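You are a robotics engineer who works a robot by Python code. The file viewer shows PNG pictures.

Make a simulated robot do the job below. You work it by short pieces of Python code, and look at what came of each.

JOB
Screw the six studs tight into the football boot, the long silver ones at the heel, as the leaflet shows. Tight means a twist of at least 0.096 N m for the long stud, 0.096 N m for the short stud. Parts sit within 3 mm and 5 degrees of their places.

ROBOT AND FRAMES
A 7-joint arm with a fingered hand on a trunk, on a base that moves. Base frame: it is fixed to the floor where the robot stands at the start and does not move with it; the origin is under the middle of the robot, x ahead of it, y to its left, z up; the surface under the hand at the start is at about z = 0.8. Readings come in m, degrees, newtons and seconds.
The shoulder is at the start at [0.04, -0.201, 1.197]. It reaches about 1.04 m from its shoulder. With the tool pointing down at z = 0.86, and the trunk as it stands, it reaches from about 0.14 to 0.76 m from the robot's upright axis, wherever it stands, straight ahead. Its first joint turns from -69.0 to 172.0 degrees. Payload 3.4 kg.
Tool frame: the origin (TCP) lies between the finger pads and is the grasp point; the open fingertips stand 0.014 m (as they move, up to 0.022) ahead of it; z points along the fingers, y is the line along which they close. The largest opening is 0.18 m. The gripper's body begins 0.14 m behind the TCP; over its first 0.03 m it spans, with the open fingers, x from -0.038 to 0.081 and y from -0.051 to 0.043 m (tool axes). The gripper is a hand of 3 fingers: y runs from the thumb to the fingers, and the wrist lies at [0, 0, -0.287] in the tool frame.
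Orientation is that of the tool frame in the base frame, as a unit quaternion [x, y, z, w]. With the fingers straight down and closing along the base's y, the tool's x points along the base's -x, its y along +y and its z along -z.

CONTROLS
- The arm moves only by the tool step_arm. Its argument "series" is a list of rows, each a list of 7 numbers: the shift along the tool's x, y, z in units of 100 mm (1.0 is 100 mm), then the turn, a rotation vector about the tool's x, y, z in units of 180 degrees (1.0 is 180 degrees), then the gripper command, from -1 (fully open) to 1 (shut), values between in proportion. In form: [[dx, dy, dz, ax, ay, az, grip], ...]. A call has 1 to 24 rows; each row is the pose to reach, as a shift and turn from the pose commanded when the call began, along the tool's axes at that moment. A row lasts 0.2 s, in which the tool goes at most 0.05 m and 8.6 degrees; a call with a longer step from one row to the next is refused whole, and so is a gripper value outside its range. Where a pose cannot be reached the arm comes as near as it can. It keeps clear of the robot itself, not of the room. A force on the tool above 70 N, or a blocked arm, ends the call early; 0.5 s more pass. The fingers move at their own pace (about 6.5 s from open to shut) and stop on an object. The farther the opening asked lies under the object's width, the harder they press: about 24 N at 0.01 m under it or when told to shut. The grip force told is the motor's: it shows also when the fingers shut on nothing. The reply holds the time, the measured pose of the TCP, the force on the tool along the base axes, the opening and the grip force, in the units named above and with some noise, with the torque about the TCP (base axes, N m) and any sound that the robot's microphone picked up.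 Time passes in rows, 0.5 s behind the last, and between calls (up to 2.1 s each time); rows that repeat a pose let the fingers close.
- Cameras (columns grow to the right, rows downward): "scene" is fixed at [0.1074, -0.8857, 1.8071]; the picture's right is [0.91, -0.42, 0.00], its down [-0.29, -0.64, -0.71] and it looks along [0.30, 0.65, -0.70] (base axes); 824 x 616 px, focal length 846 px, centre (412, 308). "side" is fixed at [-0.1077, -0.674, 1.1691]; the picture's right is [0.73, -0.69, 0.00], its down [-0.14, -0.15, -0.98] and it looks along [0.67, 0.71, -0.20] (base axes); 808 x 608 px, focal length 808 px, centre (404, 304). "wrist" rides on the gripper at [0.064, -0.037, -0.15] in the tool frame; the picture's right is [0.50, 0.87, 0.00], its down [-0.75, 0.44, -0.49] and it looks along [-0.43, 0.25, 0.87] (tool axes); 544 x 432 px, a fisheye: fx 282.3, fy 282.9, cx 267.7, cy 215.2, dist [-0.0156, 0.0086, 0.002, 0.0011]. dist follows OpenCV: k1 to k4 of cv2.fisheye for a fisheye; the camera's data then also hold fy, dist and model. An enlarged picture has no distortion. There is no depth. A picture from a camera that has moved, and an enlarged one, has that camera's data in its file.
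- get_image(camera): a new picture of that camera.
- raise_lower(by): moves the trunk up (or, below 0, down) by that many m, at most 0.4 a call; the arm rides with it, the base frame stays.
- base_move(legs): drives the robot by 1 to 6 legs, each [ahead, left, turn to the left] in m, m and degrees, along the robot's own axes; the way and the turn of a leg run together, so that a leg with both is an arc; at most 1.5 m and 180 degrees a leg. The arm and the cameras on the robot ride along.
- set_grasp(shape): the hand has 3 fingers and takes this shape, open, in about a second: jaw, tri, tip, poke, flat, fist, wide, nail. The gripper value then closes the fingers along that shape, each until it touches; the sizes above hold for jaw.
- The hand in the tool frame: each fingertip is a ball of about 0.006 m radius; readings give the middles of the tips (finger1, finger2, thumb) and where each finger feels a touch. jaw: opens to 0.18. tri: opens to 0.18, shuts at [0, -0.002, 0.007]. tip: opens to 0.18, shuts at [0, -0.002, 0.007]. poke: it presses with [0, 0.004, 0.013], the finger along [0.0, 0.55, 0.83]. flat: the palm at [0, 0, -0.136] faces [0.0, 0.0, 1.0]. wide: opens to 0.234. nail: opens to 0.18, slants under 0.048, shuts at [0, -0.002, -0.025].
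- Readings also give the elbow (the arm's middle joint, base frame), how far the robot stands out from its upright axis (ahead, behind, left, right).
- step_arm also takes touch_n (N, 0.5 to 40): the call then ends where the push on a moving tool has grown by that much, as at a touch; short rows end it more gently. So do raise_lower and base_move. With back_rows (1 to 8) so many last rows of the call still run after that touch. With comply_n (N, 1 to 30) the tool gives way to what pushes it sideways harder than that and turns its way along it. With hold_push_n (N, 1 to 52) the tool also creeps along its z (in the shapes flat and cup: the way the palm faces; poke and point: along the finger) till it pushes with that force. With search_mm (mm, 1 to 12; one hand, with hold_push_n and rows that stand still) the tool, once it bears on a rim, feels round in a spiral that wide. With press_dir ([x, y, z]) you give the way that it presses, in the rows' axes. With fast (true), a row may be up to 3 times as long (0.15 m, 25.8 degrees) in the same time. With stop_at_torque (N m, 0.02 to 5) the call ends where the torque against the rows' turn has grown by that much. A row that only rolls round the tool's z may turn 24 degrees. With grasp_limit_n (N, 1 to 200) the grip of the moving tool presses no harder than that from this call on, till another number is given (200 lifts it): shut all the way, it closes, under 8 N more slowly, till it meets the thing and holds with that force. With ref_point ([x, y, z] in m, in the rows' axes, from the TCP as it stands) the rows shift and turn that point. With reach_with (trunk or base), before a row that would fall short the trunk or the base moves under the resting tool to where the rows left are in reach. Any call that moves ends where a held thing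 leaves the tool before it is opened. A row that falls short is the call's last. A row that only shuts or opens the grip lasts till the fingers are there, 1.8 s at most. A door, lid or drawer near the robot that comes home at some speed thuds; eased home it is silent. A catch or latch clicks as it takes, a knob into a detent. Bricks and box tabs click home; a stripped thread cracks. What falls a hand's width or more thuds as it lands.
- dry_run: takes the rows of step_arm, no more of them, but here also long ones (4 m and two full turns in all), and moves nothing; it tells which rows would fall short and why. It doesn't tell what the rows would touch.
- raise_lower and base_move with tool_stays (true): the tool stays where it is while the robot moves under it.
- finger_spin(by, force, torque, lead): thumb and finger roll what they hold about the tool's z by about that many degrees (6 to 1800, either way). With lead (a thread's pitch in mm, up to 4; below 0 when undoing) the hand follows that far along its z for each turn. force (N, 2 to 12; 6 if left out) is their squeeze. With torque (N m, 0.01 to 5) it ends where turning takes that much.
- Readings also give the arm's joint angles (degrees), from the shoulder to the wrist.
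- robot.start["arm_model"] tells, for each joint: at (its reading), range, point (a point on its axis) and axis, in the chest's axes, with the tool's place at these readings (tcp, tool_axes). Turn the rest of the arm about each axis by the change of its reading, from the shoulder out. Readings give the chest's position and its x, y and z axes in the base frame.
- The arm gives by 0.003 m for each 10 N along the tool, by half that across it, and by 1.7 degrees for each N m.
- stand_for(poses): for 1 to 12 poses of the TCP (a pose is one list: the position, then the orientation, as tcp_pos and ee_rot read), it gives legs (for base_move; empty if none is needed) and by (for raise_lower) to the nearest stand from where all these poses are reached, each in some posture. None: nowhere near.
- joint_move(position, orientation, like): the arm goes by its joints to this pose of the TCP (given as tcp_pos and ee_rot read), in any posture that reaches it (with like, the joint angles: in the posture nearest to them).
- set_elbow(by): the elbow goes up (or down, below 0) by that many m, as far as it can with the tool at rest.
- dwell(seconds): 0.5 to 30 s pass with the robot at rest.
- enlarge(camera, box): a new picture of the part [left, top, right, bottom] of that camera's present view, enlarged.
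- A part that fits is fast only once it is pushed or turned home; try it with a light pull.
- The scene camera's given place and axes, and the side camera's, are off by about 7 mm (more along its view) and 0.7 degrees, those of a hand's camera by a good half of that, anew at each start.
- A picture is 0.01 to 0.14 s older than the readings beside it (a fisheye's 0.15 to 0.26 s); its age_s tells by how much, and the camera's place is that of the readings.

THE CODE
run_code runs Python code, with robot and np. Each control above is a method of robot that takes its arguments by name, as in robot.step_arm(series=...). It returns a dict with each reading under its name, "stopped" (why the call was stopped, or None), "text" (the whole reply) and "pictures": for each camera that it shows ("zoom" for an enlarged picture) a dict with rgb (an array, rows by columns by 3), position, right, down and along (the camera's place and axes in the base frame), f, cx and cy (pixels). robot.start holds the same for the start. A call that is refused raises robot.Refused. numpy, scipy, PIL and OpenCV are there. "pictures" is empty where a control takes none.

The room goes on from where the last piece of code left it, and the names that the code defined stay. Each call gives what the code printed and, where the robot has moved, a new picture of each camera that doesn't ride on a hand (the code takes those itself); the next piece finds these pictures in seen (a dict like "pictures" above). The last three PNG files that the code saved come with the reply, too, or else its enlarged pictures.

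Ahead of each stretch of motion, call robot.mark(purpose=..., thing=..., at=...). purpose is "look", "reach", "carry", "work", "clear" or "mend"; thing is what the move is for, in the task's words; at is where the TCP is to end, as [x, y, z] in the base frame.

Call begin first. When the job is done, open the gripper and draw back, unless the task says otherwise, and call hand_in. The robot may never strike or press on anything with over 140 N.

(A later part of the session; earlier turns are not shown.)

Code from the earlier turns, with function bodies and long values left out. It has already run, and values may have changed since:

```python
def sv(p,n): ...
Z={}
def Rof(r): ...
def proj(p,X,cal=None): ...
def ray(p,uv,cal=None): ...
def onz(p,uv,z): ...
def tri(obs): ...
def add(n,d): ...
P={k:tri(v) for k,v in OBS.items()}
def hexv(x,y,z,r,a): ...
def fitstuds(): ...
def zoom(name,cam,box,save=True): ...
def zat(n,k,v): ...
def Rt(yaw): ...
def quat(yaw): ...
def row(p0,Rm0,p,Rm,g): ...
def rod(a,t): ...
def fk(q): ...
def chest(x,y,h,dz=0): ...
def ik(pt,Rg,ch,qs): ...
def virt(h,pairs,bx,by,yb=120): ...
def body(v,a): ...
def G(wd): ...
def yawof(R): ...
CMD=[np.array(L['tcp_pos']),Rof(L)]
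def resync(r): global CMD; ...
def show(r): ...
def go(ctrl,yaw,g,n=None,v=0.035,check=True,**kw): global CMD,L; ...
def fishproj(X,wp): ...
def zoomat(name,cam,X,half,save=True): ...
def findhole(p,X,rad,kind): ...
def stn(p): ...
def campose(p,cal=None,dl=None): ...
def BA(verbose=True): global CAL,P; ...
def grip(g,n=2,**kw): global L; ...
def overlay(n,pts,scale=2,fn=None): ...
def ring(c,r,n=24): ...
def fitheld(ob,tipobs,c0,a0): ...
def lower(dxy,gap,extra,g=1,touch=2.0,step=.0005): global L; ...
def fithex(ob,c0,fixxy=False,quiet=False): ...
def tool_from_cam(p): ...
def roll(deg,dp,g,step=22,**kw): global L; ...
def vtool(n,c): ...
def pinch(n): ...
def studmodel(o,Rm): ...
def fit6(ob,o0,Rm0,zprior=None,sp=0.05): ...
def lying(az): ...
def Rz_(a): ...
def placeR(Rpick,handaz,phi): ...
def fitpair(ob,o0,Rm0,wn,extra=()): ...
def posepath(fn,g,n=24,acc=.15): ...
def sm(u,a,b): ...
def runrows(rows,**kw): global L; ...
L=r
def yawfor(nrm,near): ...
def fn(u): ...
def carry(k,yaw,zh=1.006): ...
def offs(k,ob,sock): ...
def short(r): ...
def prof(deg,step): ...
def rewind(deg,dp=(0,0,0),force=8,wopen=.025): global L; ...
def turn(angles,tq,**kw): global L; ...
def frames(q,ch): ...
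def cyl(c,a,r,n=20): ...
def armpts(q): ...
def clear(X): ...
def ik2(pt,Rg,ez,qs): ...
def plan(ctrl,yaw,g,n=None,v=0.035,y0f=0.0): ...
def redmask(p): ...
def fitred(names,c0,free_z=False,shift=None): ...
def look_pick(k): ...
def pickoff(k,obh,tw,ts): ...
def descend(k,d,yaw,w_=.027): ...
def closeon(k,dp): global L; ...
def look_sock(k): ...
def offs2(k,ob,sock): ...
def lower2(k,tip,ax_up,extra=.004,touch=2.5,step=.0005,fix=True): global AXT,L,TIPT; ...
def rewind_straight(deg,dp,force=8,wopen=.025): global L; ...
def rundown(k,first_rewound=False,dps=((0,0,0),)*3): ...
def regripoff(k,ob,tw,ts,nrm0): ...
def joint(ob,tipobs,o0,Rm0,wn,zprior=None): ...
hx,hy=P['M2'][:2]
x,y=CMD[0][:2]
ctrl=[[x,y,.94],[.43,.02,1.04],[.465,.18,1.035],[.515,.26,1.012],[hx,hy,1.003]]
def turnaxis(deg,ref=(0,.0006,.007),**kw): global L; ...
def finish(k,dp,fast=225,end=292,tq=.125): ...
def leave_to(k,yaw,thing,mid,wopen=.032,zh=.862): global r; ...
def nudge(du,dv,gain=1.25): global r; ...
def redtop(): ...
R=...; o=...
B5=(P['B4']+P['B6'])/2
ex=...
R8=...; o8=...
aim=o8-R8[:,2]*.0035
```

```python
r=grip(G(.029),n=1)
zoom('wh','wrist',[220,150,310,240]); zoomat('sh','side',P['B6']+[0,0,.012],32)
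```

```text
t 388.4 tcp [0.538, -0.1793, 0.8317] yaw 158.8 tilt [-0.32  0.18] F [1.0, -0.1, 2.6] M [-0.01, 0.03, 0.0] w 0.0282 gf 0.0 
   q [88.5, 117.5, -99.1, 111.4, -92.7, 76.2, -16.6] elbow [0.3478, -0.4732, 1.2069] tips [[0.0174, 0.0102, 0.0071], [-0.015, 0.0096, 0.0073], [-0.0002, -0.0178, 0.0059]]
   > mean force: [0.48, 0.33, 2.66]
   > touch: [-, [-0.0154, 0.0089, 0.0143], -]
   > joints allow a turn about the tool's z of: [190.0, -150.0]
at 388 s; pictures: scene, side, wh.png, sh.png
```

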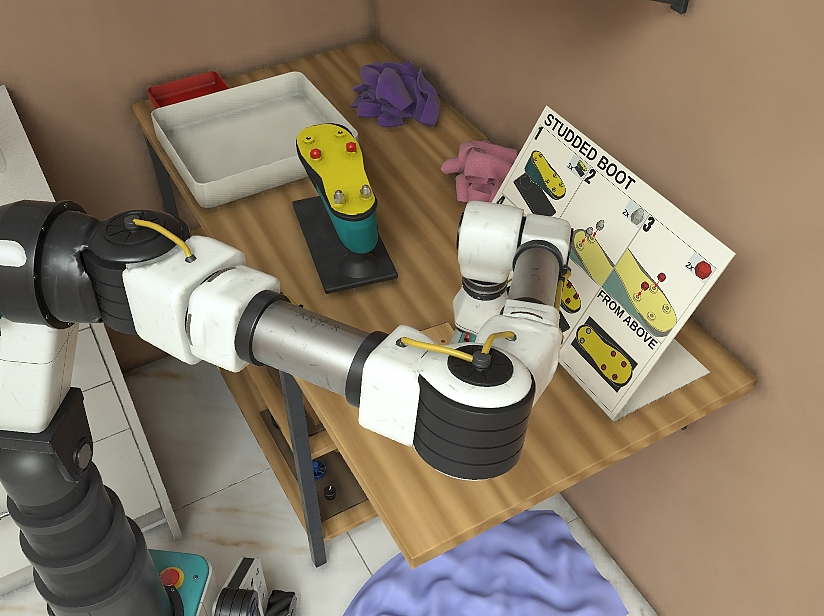

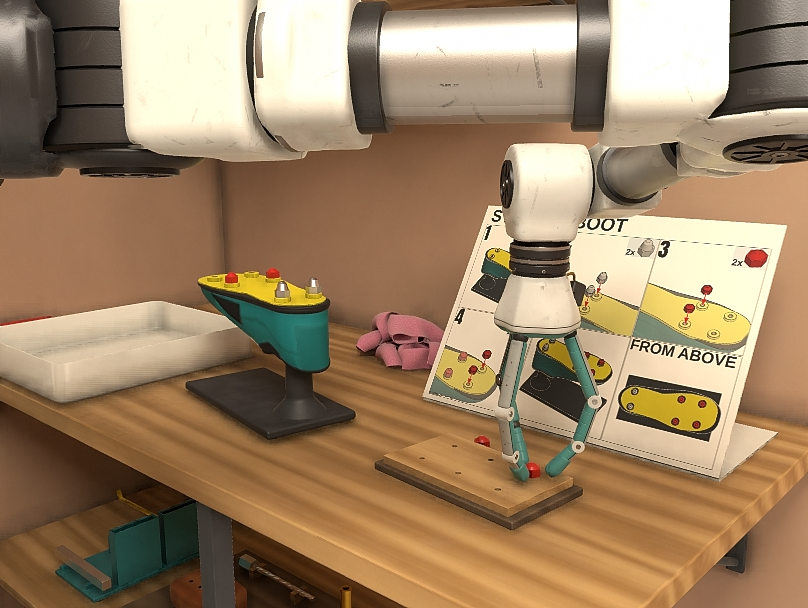

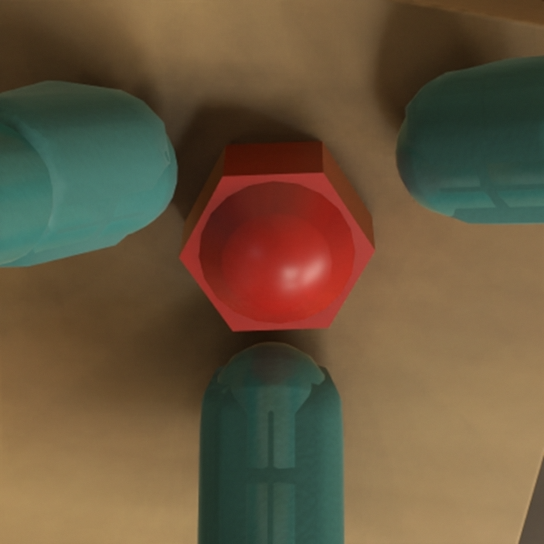

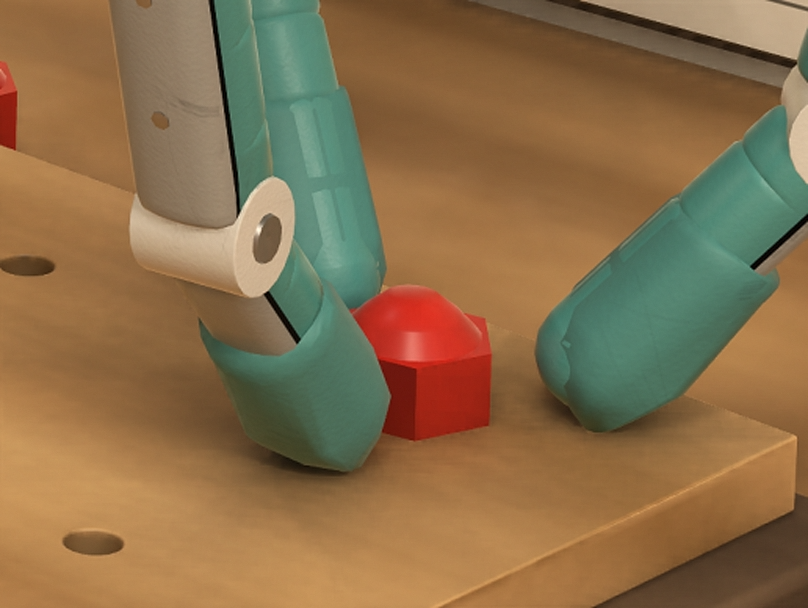

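```python
r=grip(1,grasp_limit_n=9)
zoom('wp','wrist',[220,150,310,240])
assert .014<r['grip_width']<.019
hx,hy=P['T2'][:2]; resync(L); x,y=CMD[0][:2]
robot.mark(purpose='carry',thing='short red stud to the far toe socket',at=[float(hx),float(hy),0.989])
ctrl=[[x,y,.93],[.485,0.0,1.035],[.48,.17,1.035],[.497,.295,1.016],[.525,.324,1.009],[hx,hy,1.004]]
print(plan(ctrl,310,1,24)[2][10:])
r=go(ctrl,310,1,n=24); look_sock('T2'); sv(Z['wp'],'wp.png'); sv(Z['wh'],'wh.png'); sv(Z['sh'],'sh.png')
```

```text
t 389.8 tcp [0.5376, -0.1794, 0.8311] yaw 158.8 tilt [-0.32  0.18] F [-1.2, -0.1, 1.8] M [-0.01, 0.01, 0.01] w 0.0192 gf 9.1 
   q [88.5, 117.5, -99.2, 111.4, -92.8, 76.2, -16.5] elbow [0.3478, -0.4732, 1.2069] tips [[0.0133, 0.007, 0.0062], [-0.0115, 0.0054, 0.0053], [-0.0006, -0.0135, 0.0063]]
   > mean force: [-0.34, -0.18, 2.2]
   > touch: [[0.0101, 0.0049, 0.007], [-0.0086, 0.0047, 0.007], [0.0002, -0.0096, 0.0059]]
   > joints allow a turn about the tool's z of: [190.0, -150.0]
Traceback (most recent call last):
  File "code108", line 3, in <module>
    assert .014<r['grip_width']<.019
           ^^^^^^^^^^^^^^^^^^^^^^^^^
AssertionError
at 390 s; pictures: scene, side, wp.png
```

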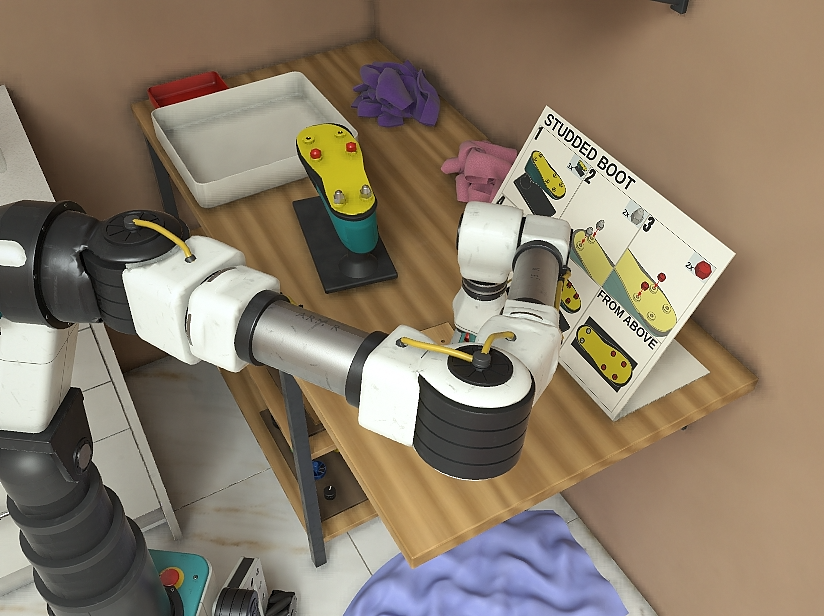

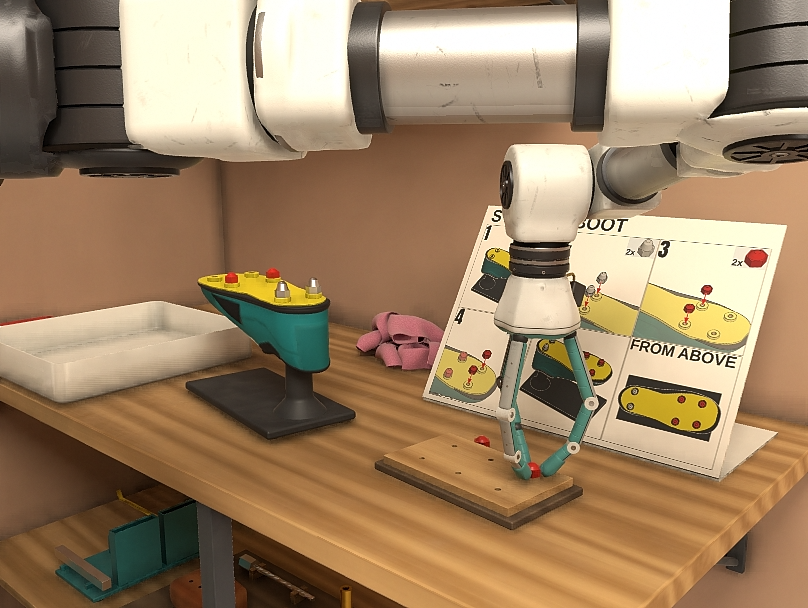

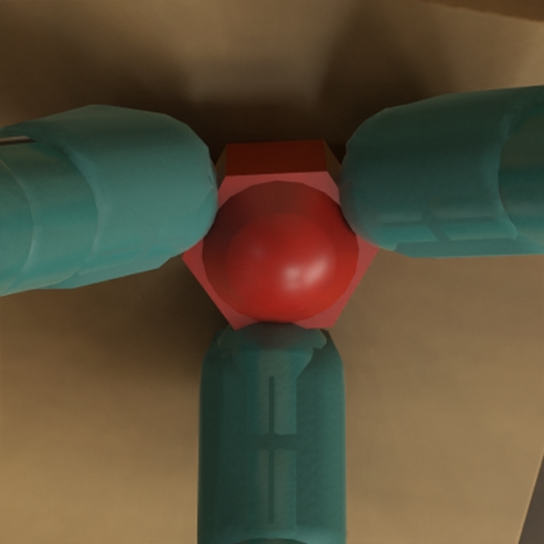

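```python
hx,hy=P['T2'][:2]; resync(L); x,y=CMD[0][:2]
robot.mark(purpose='carry',thing='short red stud to the far toe socket',at=[float(hx),float(hy),0.989])
ctrl=[[x,y,.93],[.485,0.0,1.035],[.48,.17,1.035],[.497,.295,1.016],[.525,.324,1.009],[hx,hy,1.004]]
print(plan(ctrl,310,1,24)[2][10:])
r=go(ctrl,310,1,n=24); look_sock('T2')
```

```text
[[ 0.4925 -0.0102  1.019 ]
 [ 0.4868  0.0276  1.0291]
 [ 0.4833  0.0665  1.0344]
 [ 0.4821  0.1055  1.0349]
 [ 0.4821  0.1433  1.0338]
 [ 0.4835  0.1794  1.0315]
 [ 0.4862  0.2131  1.0281]
 [ 0.4901  0.2438  1.0238]
 [ 0.4953  0.271   1.0195]
 [ 0.502   0.2938  1.0156]
 [ 0.5118  0.3104  1.0123]
 [ 0.522   0.3205  1.009 ]
 [ 0.5285  0.3262  1.0057]
 [ 0.5307  0.3278  1.004 ]]
t 395.2 tcp [0.5332, 0.3301, 1.0053] yaw -50.2 tilt [0.25 0.26] F [0.6, -0.1, -1.1] M [-0.02, 0.03, 0.01] w 0.0175 gf 9.2 
   q [95.7, 42.1, -77.1, 62.2, -95.9, 102.8, -142.0] elbow [0.4867, -0.0198, 1.2194] tips [[0.0133, 0.007, 0.0062], [-0.0113, 0.0066, 0.0061], [0.0006, -0.0142, 0.0066]]
   > touch: [[0.0088, 0.0048, 0.0053], [-0.0074, 0.005, 0.0066], [-0.0004, -0.0103, 0.007]]
   > joints allow a turn about the tool's z of: [310.0, -20.0]
at 395 s; pictures: scene, side, wh.png, sh.png, ch.png
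```

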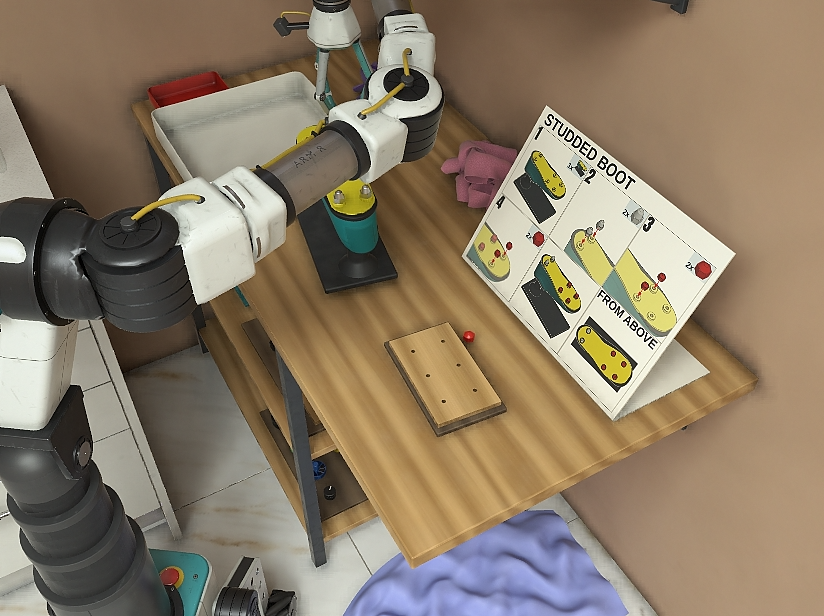

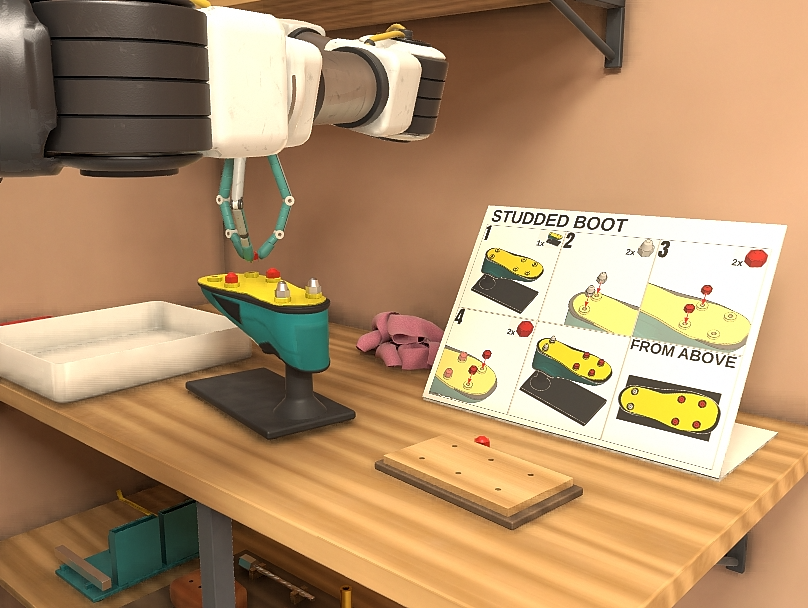

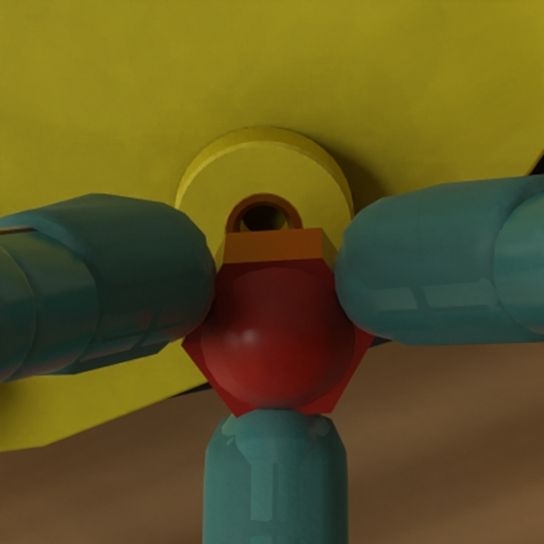

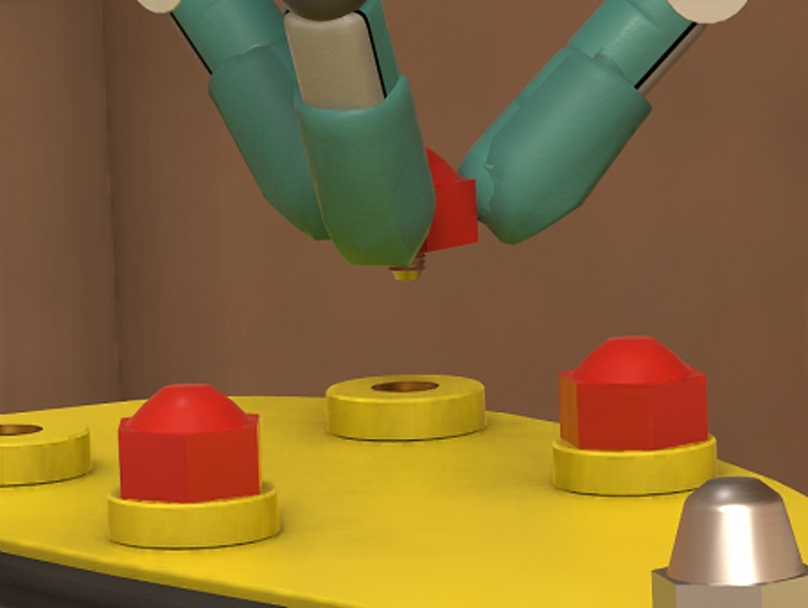

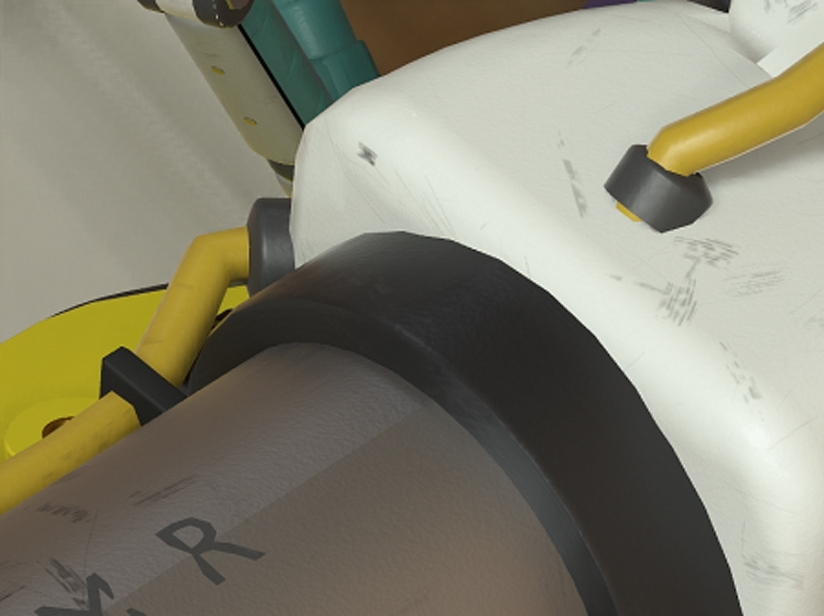

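```python
import inspect
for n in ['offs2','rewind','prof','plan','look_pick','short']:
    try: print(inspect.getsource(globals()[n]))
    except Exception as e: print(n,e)
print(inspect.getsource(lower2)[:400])
look_sock('T2')
```

```text
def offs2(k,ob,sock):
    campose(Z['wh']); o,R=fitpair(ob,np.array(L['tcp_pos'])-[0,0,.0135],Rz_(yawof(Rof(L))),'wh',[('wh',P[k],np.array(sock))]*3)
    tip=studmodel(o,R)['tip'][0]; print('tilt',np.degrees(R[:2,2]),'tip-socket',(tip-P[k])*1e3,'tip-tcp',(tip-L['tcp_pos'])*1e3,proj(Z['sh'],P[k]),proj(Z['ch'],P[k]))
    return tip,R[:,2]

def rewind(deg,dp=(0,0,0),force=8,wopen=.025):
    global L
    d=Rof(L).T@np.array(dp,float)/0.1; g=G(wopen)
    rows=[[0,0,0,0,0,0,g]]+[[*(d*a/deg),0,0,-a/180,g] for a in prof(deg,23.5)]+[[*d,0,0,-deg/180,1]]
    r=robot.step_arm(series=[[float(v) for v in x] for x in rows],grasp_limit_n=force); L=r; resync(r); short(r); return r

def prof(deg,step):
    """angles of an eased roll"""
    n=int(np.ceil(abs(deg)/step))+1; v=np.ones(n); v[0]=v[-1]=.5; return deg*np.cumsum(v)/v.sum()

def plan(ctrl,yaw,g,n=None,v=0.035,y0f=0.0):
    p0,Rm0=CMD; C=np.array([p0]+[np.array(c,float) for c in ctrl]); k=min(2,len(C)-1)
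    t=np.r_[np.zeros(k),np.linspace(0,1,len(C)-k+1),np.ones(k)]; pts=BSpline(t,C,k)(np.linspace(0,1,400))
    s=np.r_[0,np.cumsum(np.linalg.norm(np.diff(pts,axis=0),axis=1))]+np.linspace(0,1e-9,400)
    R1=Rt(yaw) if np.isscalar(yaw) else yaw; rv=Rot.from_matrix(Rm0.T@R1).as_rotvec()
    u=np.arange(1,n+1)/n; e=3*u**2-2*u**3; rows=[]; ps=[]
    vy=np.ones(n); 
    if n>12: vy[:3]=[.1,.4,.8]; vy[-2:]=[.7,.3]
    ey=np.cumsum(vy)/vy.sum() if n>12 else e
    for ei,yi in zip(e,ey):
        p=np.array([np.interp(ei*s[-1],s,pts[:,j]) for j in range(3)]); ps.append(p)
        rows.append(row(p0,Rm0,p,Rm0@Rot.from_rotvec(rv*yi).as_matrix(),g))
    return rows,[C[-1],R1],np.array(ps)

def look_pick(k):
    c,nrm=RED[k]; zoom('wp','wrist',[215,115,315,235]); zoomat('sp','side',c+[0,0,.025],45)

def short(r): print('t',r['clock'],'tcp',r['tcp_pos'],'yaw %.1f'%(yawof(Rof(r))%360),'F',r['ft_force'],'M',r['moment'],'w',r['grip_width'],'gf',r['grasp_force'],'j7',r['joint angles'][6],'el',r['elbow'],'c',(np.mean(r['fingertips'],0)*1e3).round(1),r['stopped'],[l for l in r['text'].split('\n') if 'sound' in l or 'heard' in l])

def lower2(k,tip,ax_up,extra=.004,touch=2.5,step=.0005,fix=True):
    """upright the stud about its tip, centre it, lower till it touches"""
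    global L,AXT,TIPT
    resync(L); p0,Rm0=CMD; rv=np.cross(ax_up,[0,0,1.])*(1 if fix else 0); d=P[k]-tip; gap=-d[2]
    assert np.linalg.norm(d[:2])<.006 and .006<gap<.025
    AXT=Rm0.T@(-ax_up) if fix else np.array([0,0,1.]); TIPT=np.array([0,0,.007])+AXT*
at 395 s; pictures: wh.png, sh.png, ch.png
```

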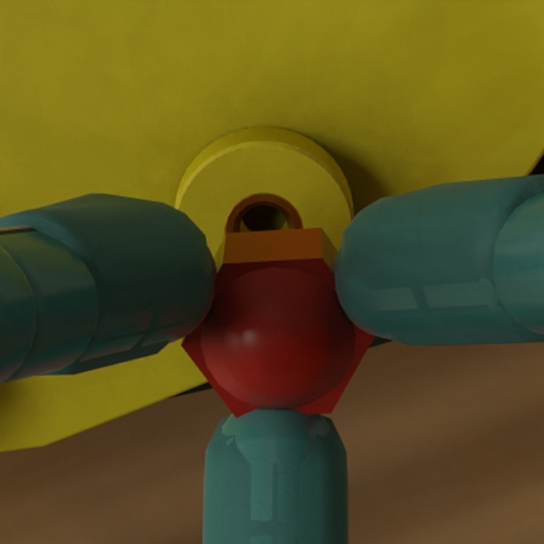

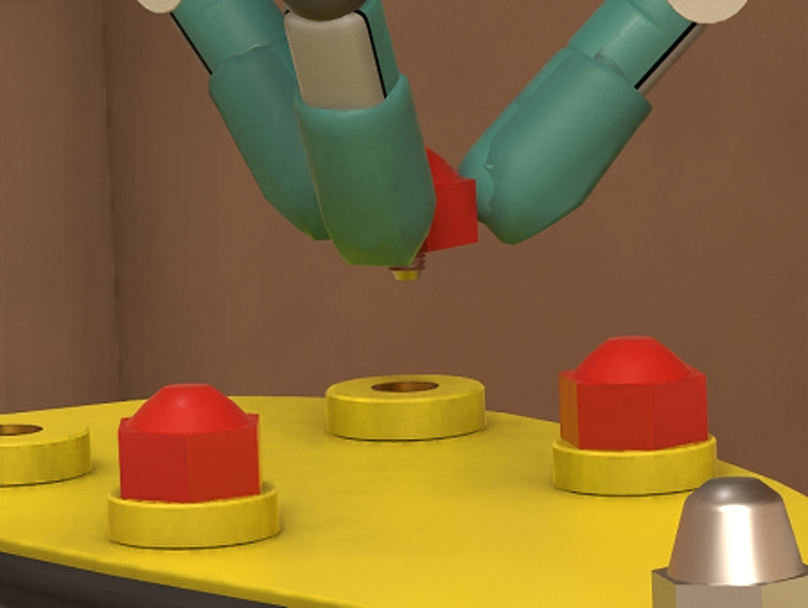

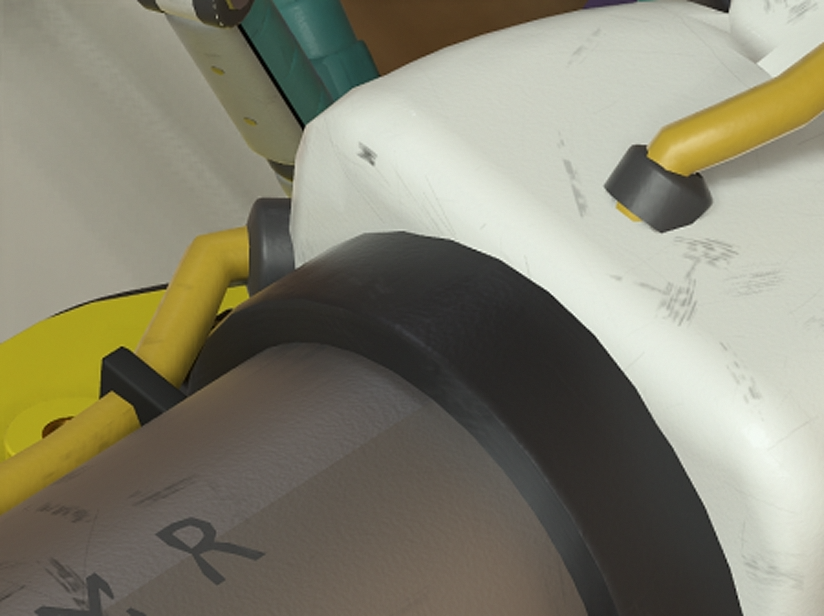

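```python
ob=[('wh','t',[(221,264),(324,258),(374,336),(331,412),(236,416),(182,343)]),('wh','b',[(226,233),(321,228)]),('sh','t',[(476,179)]),('sh','b',[(478,241)]),('sh','tip',[(405.5,277)])]
tip,axs_=offs2('T2',ob,(264.5,228.5))
```

```text
rms 0.8150803139425312 station [-2.5981  1.2428  1.6904]
tilt [ 0.3458 -1.0402] tip-socket [ 1.6677  1.2177 14.7802] tip-tcp [ -0.8263  -1.0496 -17.6829] [405.2029 387.409 ] [418.7428 368.4531]
at 395 s; pictures: none, as the robot has not moved
```

```python
r=lower2('T2',tip,axs_,fix=False)
```

```text
t 398.3 tcp [0.5314, 0.3264, 0.9898] yaw -50.2 tilt [0.25 0.26] F [-0.1, 0.2, 1.8] M [0.02, 0.0, -0.02] w 0.0168 gf 8.8 
   q [94.3, 42.7, -77.2, 63.4, -96.0, 101.5, -141.5] elbow [0.4873, -0.0196, 1.2108] tips [[0.0133, 0.007, 0.0062], [-0.0108, 0.0059, 0.0066], [0.0006, -0.0142, 0.0066]]
   > touch: [[0.0095, 0.005, 0.0059], [-0.0063, 0.0046, 0.0067], [0.0, -0.0096, 0.0069]]
   > joints allow a turn about the tool's z of: [310.0, -30.0]
   > stopped in row 13: the force on the tool changed by as much as was asked; the commanded pose now lies on the row's line, as far along as the tool got
at 398 s; pictures: scene, side, wh.png, sh.png
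```

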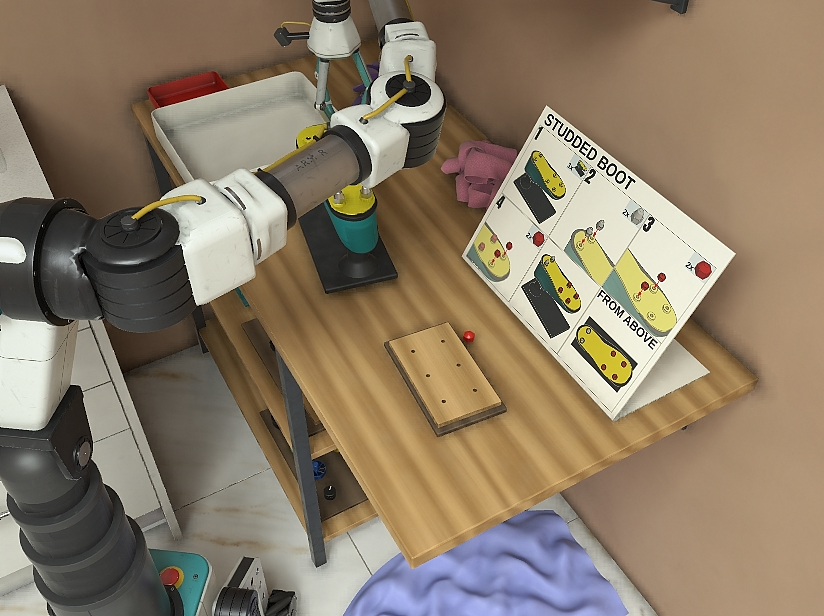

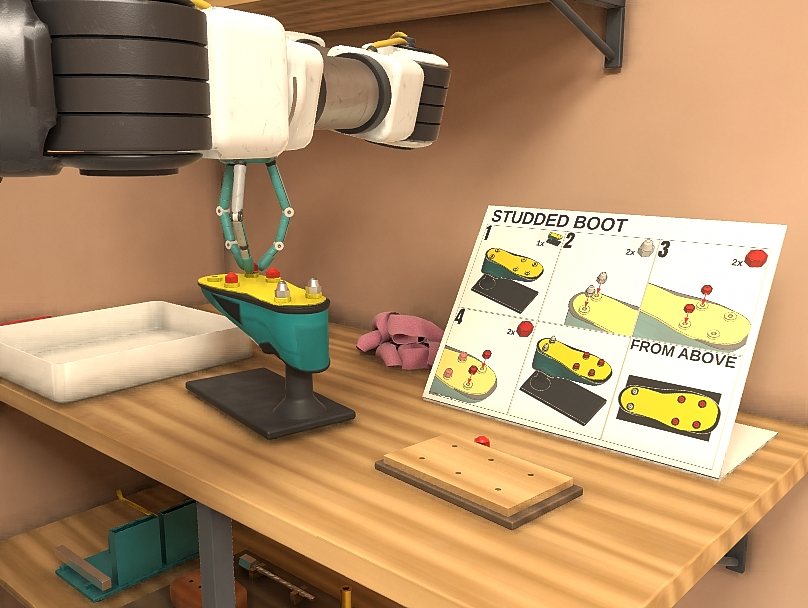

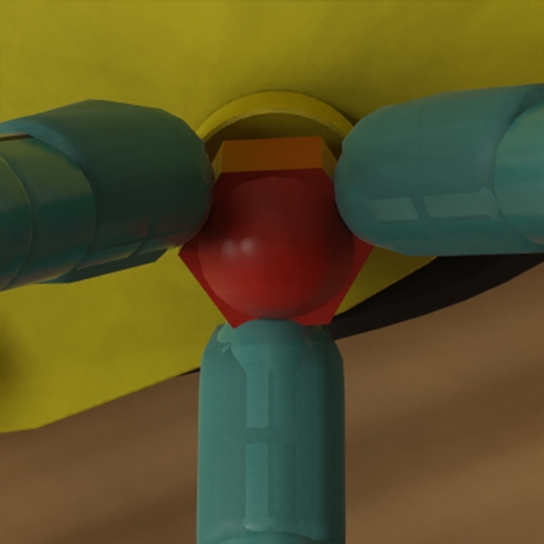

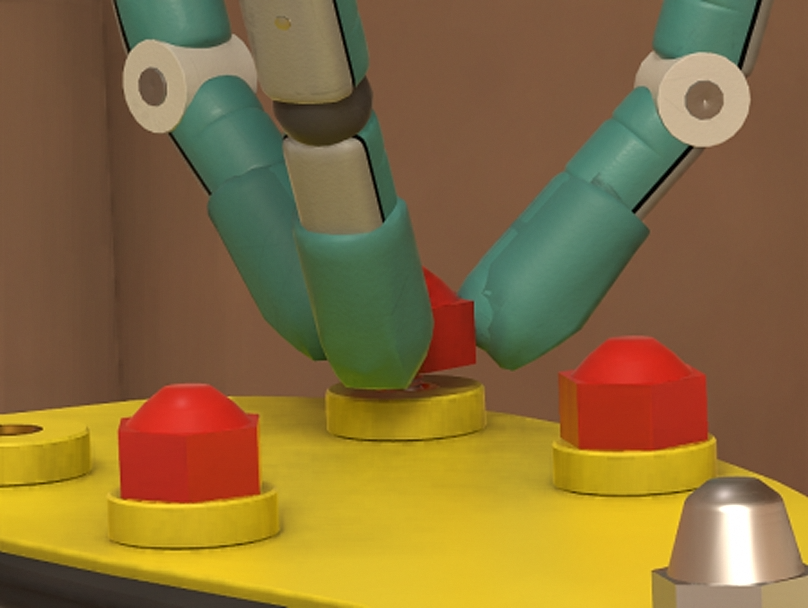

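```python
robot.mark(purpose='work',thing='short red stud, screwed into the toe of the boot',at=[float(v) for v in L['tcp_pos']])
r=roll(290,[0,0,0],1,step=20,hold_push_n=2,stop_at_torque=0.1,grasp_limit_n=8)
zoom('wh','wrist',[220,150,310,240]); zoomat('sh','side',P['T2']+[0,0,.012],28)
```

```text
t 401.9 tcp [0.5317, 0.3278, 0.9881] yaw 19.6 tilt [0.32 0.17] F [-0.6, 2.4, 0.9] M [-0.01, 0.03, 0.04] w 0.019 gf 8.3 
   q [89.2, 41.6, -67.2, 63.6, -102.7, 105.6, 148.1] elbow [0.4857, -0.0188, 1.1896] tips [[0.0133, 0.007, 0.0062], [-0.0104, 0.0073, 0.0081], [-0.0003, -0.0139, 0.0062]]
   > touch: [[0.0091, 0.005, 0.0068], [-0.008, 0.0046, 0.0065], [0.002, -0.0084, 0.0057]]
   > joints allow a turn about the tool's z of: [20.0, -320.0]
at 402 s; pictures: scene, side, wh.png, sh.png
```

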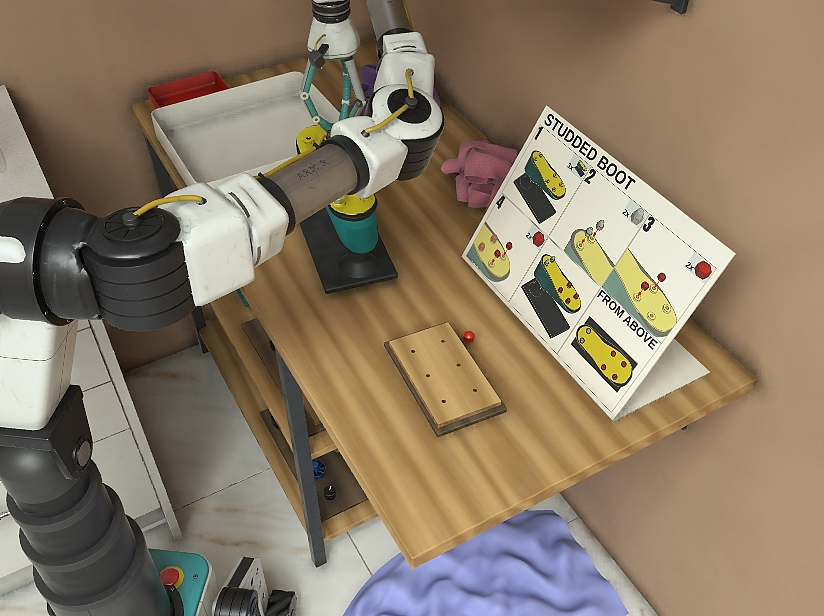

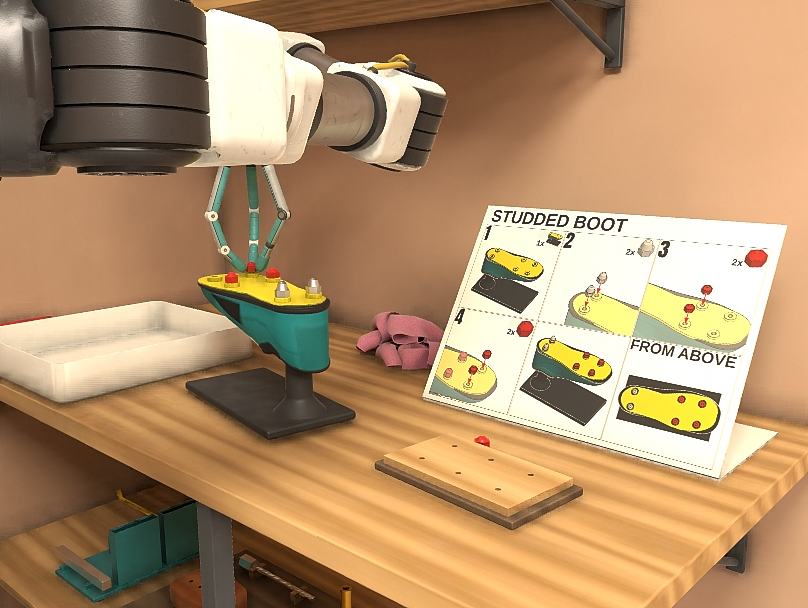

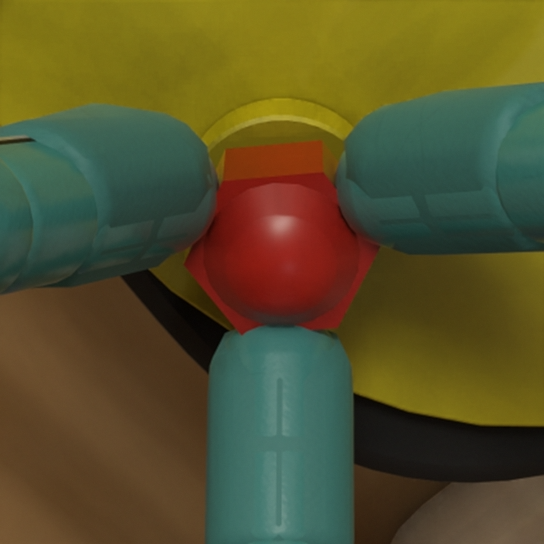

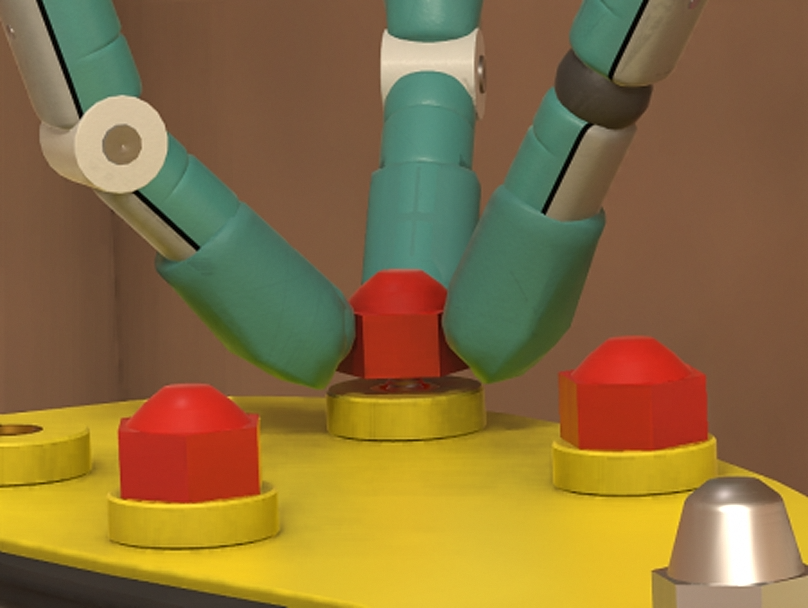

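```python
r=rundown('T2',dps=((0,0.0003,-.0012),(0,0,0),(0,0,0)))
```

```text
t 406.8 tcp [0.5318, 0.3272, 0.9858] yaw 319.5 F [0.0, -0.8, -0.3] M [0.04, 0.01, -0.01] w 0.0174 gf 7.8 j7 -151.4 el [0.4882, -0.0231, 1.2087] c [ 0.6 -0.   7.3] None []
t 410.9 tcp [0.5315, 0.3276, 0.9853] yaw 19.8 F [1.9, 0.8, 0.9] M [-0.02, -0.04, 0.03] w 0.0172 gf 8.4 j7 148.1 el [0.4854, -0.0162, 1.1892] c [0.9 0.2 7.3] None []
t 416.1 tcp [0.5311, 0.3258, 0.9875] yaw 319.8 F [0.4, 0.0, 0.6] M [0.01, -0.02, 0.01] w 0.0166 gf 8.0 j7 -151.4 el [0.4887, -0.0221, 1.207] c [-0.2  0.1  6.5] None []
t 419.7 tcp [0.531, 0.3256, 0.986] yaw 19.7 F [2.0, 1.2, 0.9] M [0.02, -0.03, 0.05] w 0.0166 gf 8.4 j7 148.4 el [0.4845, -0.0196, 1.1879] c [-0.1 -0.   6.9] None []
t 425.4 tcp [0.53, 0.3266, 0.9856] yaw 319.6 F [-0.5, 0.7, 0.7] M [0.0, 0.0, -0.01] w 0.0163 gf 5.8 j7 -150.9 el [0.4877, -0.0214, 1.2076] c [-0.2  0.1  6.9] None []
t 429.0 tcp [0.5317, 0.3261, 0.9838] yaw 19.9 F [0.4, 1.2, 0.5] M [0.0, 0.01, 0.06] w 0.0167 gf 5.6 j7 148.2 el [0.4872, -0.0174, 1.1866] c [-0.5 -0.2  7. ] None []
at 429 s; pictures: scene, side, seq.png, wh.png, sh.png
```

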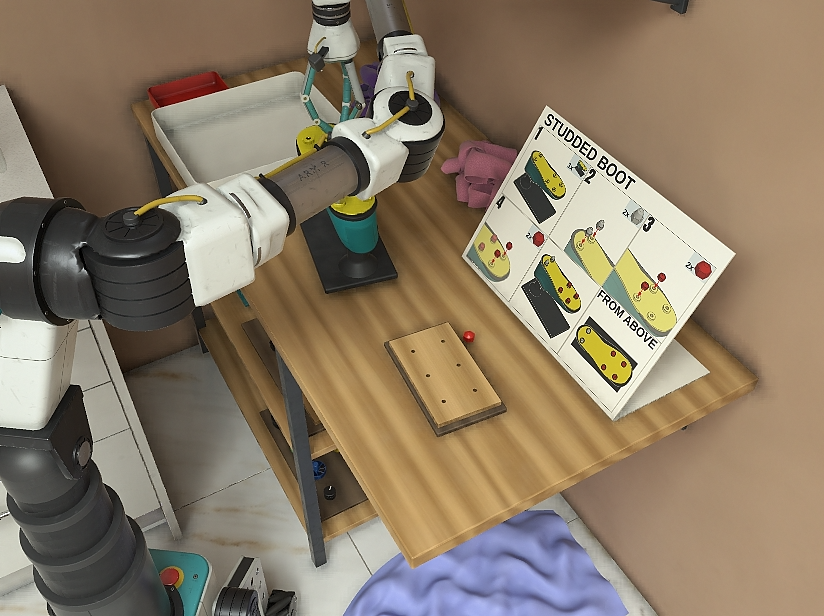

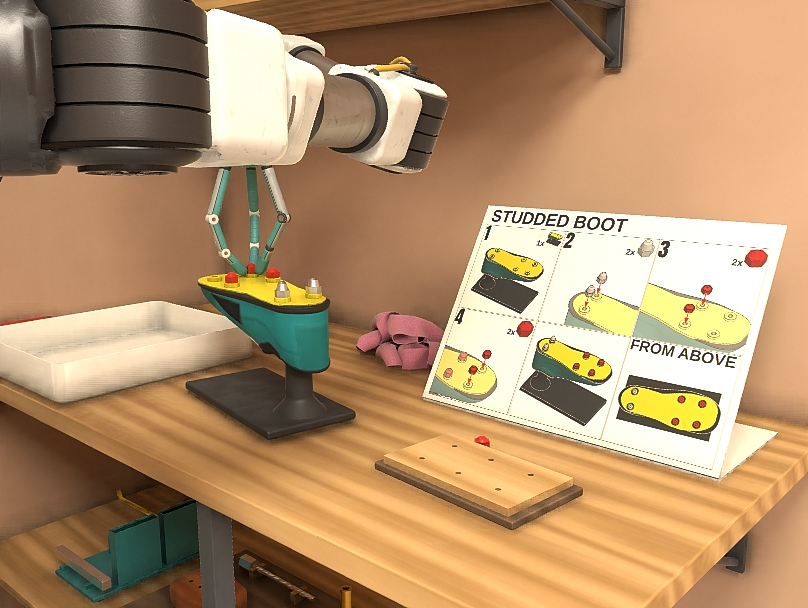

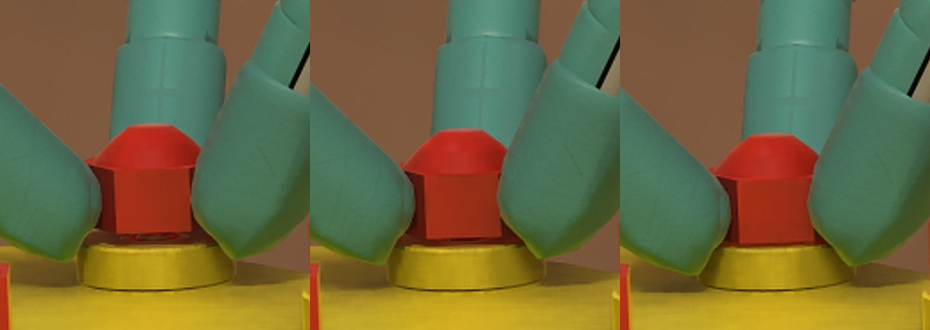

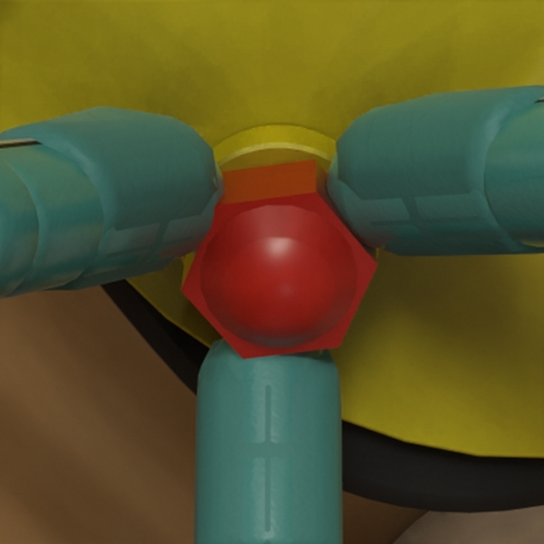

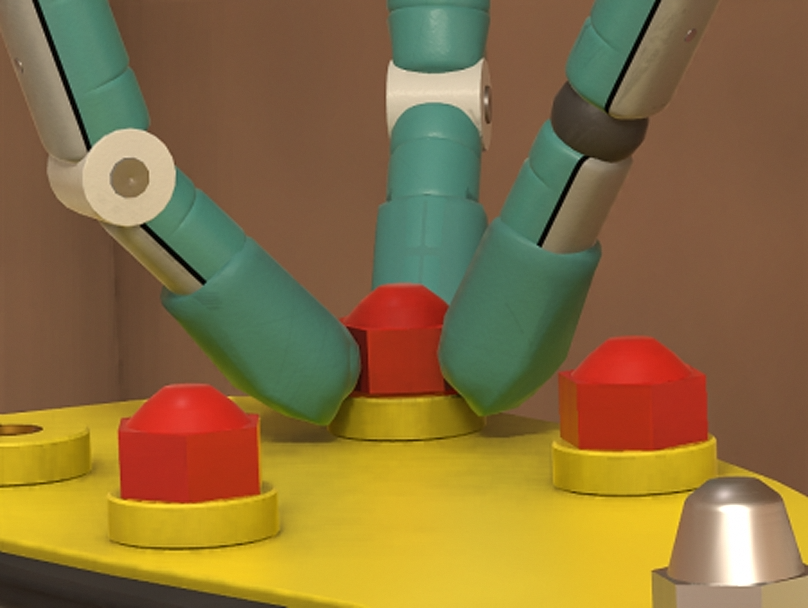

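```python
r=finish('T2',(0.0002,0.0009,0.0002),fast=230,end=297)
```

```text
t 434.0 tcp [0.5313, 0.3269, 0.9838] yaw 319.5 F [-0.5, -0.7, 0.2] M [0.04, -0.02, 0.03] w 0.0171 gf 18.1 j7 -151.1 el [0.4879, -0.0218, 1.2065] c [-0.1  0.3  6.8] None []
t 438.9 tcp [0.5315, 0.3269, 0.9834] yaw 59.6 F [-1.0, 0.4, 0.5] M [0.02, 0.05, 0.13] w 0.0168 gf 18.5 j7 108.3 el [0.4861, -0.0187, 1.1914] c [ 0.2 -0.2  6.9] stopped in row 18: the torque grew by the amount asked; the commanded pose is now the measured one []
turned 259.91576257479255
t 438.9 tcp [0.5315, 0.3269, 0.9834] yaw 59.6 tilt [-0.21  0.14] F [-1.0, 0.4, 0.5] M [0.02, 0.05, 0.13] w 0.0168 gf 18.5 
   q [90.0, 42.0, -69.7, 63.4, -100.7, 104.3, 108.3] elbow [0.4861, -0.0187, 1.1914] tips [[0.0119, 0.0045, 0.0074], [-0.0112, 0.0084, 0.0069], [-0.0002, -0.0134, 0.0064]]
   > touch: [[0.0094, 0.0043, 0.0071], [-0.0084, 0.0056, 0.0066], [0.0, -0.0095, 0.0059]]
   > joints allow a turn about the tool's z of: [60.0, -280.0]
   > stopped in row 18: the torque grew by the amount asked; the commanded pose is now the measured one
at 439 s; pictures: scene, side, wh.png, sh.png
```

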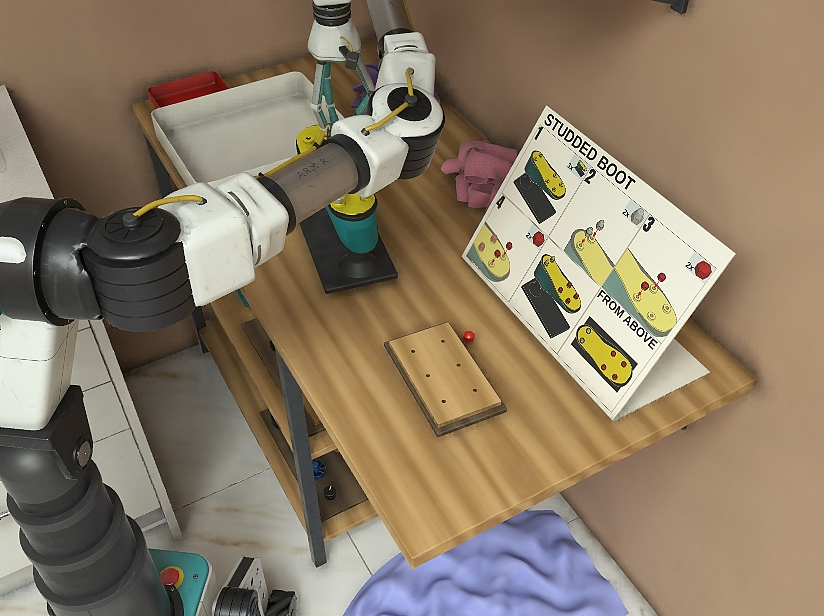

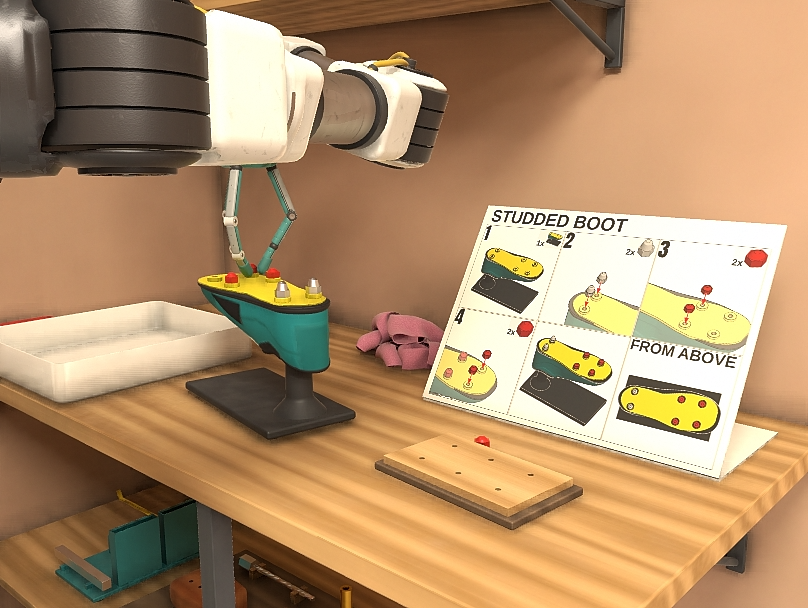

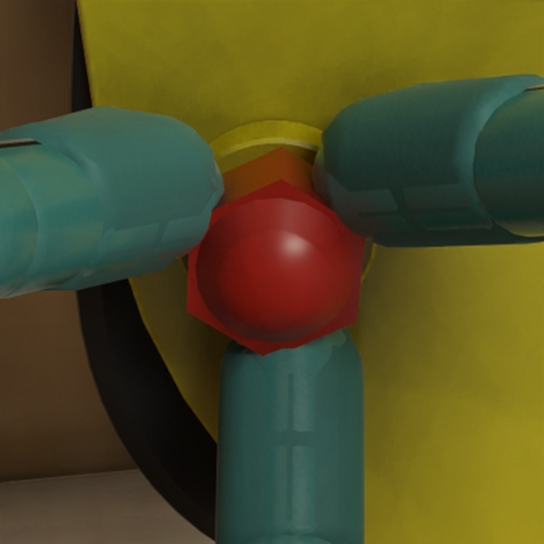

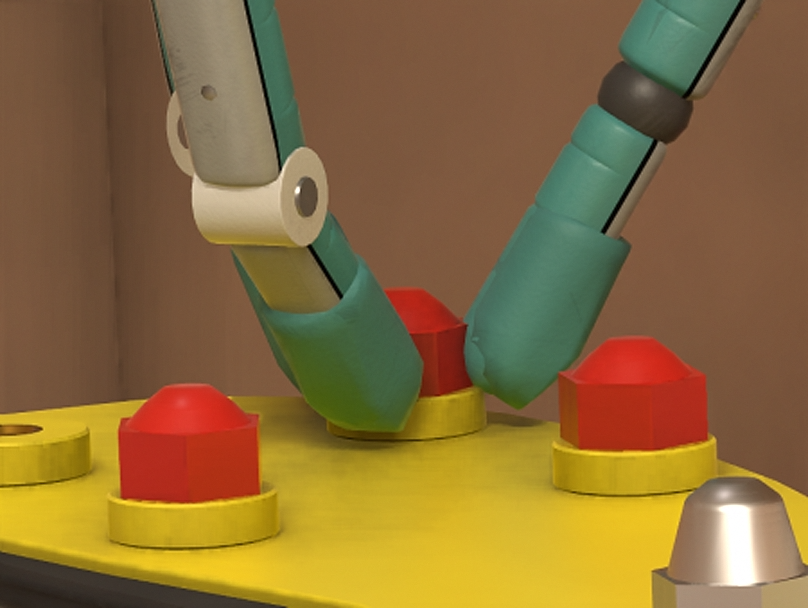

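```python
rr=robot.get_image(camera='wrist'); print(rr.keys()); print(rr['text'][:600])
```

```text
dict_keys(['stopped', 'text', 'taken', 'pictures'])
taken
at 439 s; pictures: none, as the robot has not moved
```

```python
r=robot.dwell(seconds=0.6); L=r; show(r)
```

```text
t 439.5 tcp [0.5315, 0.3269, 0.9834] yaw 59.6 tilt [-0.43  0.28] F [-2.0, 0.0, -0.6] M [0.03, 0.01, 0.16] w 0.0167 gf 17.6 
   q [90.0, 42.0, -69.6, 63.4, -100.7, 104.3, 108.2] elbow [0.4861, -0.0187, 1.1914] tips [[0.012, 0.0058, 0.0069], [-0.0112, 0.0084, 0.0069], [-0.0002, -0.0134, 0.0064]]
   > mean force: [-1.34, 0.31, 0.05]
   > touch: [[0.0088, 0.0044, 0.0074], [-0.0085, 0.0064, 0.0071], [0.0003, -0.0087, 0.0058]]
at 440 s; pictures: scene, side
```

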